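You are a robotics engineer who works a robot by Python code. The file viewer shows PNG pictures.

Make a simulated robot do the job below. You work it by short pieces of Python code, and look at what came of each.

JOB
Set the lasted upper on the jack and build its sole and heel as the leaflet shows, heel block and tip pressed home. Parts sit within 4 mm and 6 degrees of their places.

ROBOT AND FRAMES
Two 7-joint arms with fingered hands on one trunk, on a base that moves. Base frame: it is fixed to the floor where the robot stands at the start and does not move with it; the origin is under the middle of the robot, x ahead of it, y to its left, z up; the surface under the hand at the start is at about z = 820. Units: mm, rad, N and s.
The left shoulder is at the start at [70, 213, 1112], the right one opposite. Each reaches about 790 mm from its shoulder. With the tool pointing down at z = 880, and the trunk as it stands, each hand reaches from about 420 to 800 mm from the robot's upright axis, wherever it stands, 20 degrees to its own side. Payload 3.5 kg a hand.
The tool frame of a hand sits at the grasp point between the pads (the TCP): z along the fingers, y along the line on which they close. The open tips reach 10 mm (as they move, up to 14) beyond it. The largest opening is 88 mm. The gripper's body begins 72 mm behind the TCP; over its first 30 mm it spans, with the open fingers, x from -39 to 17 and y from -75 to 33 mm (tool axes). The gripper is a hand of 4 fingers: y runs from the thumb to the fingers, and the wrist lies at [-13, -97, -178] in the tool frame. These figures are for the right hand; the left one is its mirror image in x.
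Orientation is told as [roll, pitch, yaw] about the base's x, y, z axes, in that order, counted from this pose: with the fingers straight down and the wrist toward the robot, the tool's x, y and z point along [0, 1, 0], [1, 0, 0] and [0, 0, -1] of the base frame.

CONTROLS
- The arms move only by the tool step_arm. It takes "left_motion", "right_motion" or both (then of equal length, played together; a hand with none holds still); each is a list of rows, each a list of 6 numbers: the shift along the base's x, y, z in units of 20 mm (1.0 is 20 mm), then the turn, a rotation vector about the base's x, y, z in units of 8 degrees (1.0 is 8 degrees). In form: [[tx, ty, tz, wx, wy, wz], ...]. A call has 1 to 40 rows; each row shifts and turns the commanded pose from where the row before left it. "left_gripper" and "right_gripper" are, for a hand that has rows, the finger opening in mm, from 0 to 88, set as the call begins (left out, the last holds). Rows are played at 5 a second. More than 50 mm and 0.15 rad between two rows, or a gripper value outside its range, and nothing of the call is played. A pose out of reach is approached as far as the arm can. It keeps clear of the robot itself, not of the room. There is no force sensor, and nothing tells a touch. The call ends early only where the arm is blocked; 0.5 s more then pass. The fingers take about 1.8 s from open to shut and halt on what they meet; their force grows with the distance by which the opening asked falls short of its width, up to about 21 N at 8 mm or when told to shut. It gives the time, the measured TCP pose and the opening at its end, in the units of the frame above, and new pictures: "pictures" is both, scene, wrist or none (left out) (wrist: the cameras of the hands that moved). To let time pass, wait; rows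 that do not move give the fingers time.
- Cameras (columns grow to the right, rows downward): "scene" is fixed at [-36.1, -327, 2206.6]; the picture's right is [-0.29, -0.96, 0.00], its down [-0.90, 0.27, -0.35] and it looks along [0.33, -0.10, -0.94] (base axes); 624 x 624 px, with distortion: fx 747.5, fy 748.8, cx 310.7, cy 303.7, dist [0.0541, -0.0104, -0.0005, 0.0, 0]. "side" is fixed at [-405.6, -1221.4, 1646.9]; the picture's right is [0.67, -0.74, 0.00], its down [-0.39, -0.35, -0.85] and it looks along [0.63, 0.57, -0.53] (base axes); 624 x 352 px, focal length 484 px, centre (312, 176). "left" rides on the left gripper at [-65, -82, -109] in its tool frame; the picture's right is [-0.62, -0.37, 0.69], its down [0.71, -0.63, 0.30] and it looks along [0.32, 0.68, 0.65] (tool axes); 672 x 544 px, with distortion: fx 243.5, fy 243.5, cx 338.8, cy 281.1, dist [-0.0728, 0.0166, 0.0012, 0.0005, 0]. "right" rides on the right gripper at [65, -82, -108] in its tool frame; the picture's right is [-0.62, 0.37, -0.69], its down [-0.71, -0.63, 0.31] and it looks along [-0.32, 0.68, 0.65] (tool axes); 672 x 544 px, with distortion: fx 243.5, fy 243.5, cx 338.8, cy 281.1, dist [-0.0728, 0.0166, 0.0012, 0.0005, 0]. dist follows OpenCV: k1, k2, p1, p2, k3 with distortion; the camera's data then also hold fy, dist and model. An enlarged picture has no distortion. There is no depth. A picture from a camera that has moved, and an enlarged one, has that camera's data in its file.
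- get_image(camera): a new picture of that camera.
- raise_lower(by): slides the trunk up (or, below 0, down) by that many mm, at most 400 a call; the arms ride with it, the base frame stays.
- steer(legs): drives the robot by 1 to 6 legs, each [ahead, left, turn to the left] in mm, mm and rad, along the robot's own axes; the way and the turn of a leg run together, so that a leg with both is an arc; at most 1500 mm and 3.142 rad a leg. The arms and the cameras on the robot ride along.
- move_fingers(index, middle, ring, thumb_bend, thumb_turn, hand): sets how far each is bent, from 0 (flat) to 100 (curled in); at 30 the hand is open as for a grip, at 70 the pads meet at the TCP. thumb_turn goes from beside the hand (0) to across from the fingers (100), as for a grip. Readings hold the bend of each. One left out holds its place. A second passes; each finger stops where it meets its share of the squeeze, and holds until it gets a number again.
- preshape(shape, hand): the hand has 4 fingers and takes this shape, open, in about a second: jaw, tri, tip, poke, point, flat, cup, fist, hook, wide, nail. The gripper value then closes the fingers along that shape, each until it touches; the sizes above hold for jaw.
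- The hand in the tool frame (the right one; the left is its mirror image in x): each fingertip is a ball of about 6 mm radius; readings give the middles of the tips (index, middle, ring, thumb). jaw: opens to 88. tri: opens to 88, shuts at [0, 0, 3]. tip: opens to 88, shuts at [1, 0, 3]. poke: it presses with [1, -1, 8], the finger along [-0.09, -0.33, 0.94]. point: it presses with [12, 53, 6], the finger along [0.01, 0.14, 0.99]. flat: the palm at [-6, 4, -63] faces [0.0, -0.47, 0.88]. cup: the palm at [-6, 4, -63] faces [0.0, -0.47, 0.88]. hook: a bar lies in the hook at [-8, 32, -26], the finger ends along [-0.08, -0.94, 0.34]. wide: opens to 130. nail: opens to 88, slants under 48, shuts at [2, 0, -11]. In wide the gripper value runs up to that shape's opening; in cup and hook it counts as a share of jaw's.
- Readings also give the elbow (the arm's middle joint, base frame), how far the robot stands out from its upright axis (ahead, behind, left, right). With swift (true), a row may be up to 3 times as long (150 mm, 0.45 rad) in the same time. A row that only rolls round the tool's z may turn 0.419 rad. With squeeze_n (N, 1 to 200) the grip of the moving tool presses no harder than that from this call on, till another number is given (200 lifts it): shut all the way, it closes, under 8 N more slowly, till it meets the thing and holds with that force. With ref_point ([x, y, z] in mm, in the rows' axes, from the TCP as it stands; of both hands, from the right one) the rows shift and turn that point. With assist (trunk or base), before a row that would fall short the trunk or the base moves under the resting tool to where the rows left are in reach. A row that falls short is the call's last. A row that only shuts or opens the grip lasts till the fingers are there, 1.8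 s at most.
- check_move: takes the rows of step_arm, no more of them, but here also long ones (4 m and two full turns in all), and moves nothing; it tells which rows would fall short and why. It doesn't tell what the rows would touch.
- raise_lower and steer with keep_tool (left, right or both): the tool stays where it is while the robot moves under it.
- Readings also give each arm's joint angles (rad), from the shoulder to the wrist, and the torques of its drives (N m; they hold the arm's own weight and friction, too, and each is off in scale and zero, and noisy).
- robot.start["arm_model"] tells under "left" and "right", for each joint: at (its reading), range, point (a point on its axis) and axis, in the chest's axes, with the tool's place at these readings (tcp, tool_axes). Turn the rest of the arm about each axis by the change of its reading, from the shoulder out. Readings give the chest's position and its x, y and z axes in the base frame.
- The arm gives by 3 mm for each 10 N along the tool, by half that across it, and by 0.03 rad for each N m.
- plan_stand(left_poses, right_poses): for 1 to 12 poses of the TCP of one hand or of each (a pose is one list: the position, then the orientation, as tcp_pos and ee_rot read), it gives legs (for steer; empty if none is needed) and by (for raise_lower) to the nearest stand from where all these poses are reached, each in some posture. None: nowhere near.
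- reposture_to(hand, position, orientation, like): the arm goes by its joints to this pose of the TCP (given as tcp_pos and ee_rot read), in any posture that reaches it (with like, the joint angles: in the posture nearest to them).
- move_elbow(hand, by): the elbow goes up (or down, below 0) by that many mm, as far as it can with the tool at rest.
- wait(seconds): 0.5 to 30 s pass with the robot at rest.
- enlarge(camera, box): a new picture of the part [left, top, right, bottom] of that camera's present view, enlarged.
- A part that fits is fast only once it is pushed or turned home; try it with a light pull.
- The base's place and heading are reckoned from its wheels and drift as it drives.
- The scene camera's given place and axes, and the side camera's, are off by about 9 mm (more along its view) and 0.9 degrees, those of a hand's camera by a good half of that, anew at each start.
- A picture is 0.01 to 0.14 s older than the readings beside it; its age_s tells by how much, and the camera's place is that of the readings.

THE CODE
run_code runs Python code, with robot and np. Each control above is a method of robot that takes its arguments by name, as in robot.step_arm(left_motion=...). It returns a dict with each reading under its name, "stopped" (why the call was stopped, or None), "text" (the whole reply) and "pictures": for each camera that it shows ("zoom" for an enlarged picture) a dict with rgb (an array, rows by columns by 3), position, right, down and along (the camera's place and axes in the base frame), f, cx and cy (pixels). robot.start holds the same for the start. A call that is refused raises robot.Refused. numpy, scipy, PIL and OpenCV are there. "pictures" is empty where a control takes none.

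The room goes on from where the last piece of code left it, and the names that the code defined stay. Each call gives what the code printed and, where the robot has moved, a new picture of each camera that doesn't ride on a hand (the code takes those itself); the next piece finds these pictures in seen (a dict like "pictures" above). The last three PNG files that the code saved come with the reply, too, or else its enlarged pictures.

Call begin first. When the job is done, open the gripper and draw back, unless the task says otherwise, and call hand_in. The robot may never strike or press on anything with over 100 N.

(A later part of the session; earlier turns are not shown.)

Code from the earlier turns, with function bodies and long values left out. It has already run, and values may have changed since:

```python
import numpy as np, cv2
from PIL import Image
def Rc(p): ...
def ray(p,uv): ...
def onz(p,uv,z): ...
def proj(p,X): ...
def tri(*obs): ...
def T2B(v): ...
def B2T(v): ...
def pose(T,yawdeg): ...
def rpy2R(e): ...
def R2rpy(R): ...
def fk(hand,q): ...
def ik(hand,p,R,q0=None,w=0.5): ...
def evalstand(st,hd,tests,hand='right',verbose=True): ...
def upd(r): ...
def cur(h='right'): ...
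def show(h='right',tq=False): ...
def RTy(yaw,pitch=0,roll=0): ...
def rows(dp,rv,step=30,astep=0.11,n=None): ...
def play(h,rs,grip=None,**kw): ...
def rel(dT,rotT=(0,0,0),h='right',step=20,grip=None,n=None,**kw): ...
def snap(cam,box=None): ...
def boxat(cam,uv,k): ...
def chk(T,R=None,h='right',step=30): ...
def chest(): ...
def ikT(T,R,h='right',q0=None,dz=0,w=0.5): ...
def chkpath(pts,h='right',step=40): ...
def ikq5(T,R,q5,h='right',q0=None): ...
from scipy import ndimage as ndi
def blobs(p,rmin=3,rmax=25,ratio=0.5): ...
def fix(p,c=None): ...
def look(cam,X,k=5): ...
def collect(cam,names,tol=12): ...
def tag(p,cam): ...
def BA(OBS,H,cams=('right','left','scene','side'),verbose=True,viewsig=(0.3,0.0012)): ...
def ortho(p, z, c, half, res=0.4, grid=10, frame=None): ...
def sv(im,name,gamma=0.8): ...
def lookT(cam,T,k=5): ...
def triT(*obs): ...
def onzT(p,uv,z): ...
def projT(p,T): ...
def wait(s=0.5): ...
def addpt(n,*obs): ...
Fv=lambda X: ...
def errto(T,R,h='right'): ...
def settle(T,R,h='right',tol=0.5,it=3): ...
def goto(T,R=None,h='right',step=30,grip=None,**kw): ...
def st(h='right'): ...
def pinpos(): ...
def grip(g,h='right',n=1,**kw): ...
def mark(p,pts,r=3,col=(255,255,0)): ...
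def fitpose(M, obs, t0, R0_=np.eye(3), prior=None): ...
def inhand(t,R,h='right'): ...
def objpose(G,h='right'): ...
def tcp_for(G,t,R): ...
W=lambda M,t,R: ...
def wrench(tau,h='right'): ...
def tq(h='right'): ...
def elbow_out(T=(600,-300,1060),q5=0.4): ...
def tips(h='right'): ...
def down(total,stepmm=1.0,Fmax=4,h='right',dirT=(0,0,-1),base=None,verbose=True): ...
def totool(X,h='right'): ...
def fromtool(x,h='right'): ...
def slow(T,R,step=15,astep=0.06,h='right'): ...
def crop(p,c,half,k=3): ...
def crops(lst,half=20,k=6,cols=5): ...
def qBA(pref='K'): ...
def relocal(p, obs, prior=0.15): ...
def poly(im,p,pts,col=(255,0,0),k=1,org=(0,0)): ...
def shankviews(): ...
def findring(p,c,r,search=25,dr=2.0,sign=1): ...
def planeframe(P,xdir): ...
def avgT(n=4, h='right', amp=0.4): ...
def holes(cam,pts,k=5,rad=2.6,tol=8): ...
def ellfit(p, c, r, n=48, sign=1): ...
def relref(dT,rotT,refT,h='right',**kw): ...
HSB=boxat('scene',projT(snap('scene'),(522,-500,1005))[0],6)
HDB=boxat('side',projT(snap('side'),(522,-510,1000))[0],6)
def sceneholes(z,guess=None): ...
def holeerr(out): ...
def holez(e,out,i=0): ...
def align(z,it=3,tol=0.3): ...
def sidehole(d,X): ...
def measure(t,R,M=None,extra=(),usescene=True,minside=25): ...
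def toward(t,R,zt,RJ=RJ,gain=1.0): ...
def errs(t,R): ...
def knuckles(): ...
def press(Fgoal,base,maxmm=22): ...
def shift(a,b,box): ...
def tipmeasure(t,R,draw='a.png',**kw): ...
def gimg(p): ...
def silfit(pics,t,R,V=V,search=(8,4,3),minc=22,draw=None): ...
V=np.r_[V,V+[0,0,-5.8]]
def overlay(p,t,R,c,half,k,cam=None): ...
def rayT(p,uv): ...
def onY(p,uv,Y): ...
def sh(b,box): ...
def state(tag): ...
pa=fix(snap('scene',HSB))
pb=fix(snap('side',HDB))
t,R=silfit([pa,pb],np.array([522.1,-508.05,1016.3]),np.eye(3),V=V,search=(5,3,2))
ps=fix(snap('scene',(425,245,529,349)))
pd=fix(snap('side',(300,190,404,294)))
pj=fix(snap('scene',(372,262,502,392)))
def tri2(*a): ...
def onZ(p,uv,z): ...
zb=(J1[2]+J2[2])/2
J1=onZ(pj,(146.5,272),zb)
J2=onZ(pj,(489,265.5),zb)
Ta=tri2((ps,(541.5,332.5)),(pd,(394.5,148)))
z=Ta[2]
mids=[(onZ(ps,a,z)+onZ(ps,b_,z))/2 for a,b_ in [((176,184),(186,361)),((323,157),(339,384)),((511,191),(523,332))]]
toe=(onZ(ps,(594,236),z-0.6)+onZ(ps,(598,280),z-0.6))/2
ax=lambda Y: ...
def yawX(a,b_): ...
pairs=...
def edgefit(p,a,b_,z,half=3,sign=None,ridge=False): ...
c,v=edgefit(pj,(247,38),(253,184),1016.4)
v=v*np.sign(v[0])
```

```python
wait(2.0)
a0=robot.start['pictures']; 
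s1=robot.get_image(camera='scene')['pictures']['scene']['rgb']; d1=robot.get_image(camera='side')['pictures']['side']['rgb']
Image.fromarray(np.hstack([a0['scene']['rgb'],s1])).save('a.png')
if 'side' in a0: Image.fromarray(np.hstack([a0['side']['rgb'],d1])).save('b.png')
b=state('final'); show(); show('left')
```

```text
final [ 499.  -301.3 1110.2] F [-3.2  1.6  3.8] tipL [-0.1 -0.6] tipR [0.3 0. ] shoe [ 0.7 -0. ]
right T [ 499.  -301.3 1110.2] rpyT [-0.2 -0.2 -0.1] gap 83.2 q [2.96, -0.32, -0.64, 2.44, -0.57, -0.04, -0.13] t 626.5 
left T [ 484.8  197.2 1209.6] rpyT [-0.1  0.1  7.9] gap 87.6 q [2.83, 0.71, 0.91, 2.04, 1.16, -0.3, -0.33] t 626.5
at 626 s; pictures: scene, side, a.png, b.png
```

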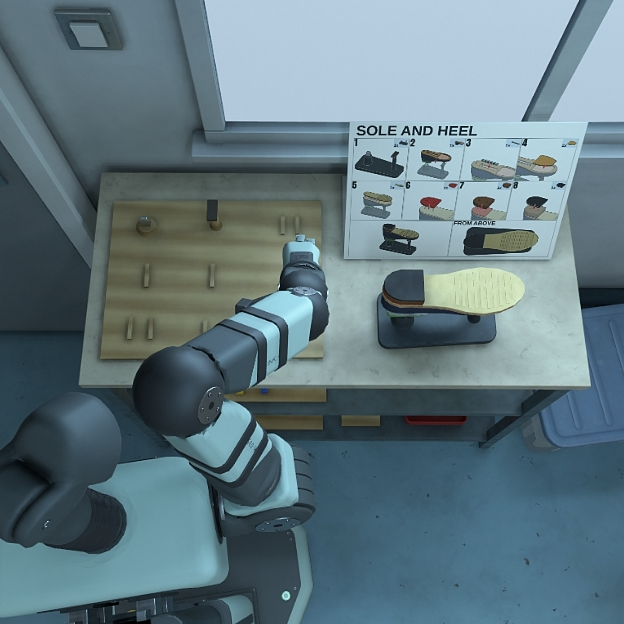

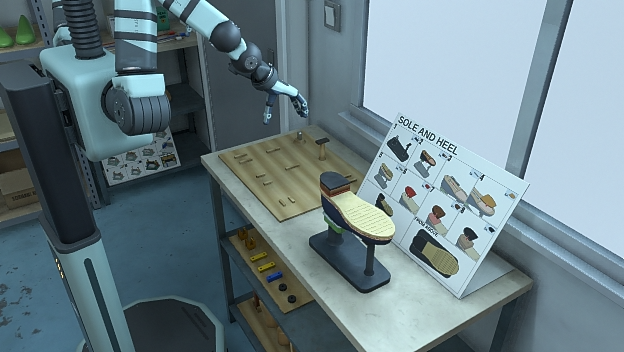

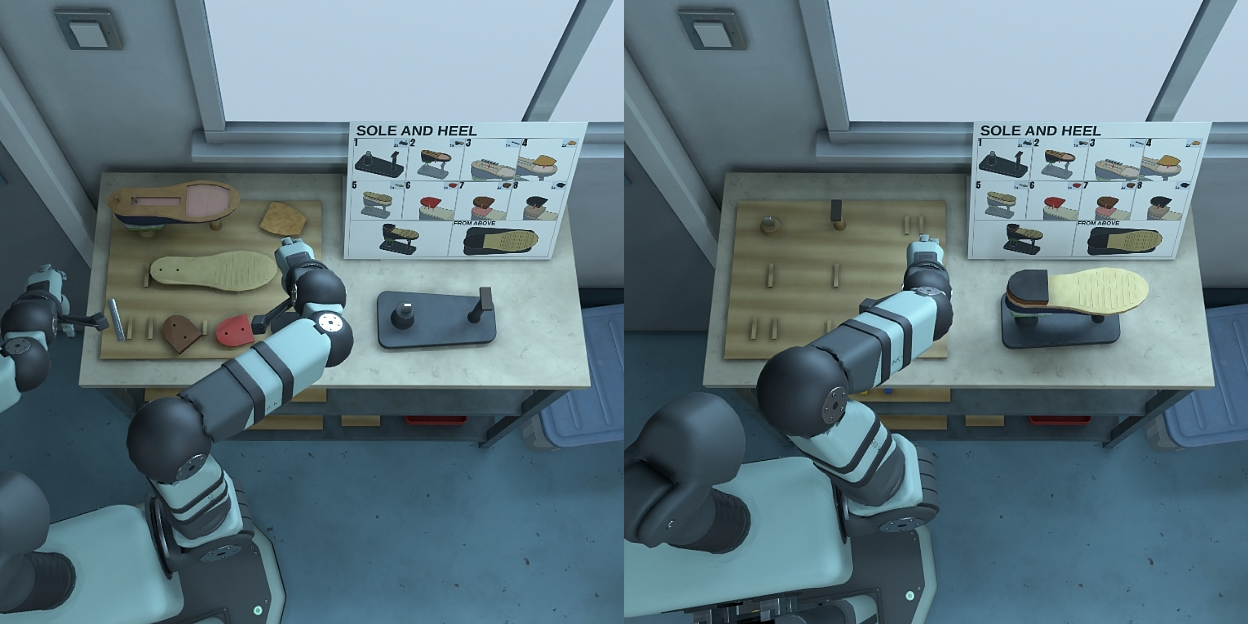

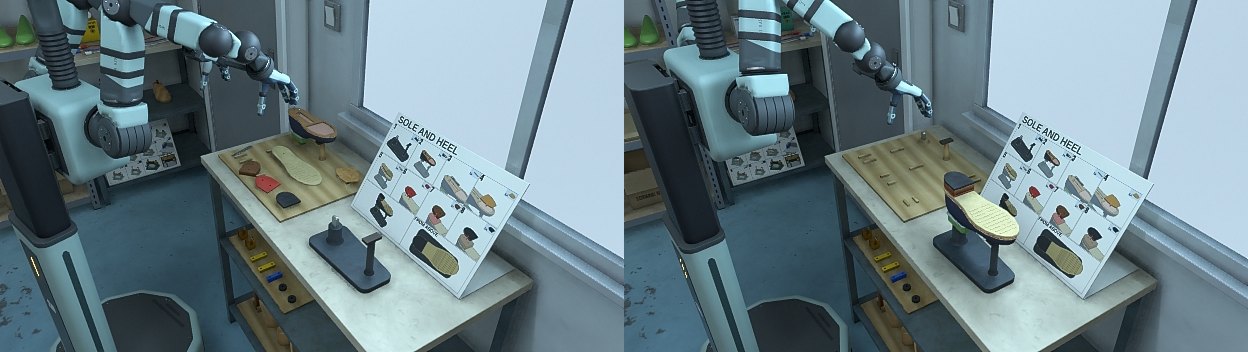

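Request:
hand_in()

```text
Handed in.
```

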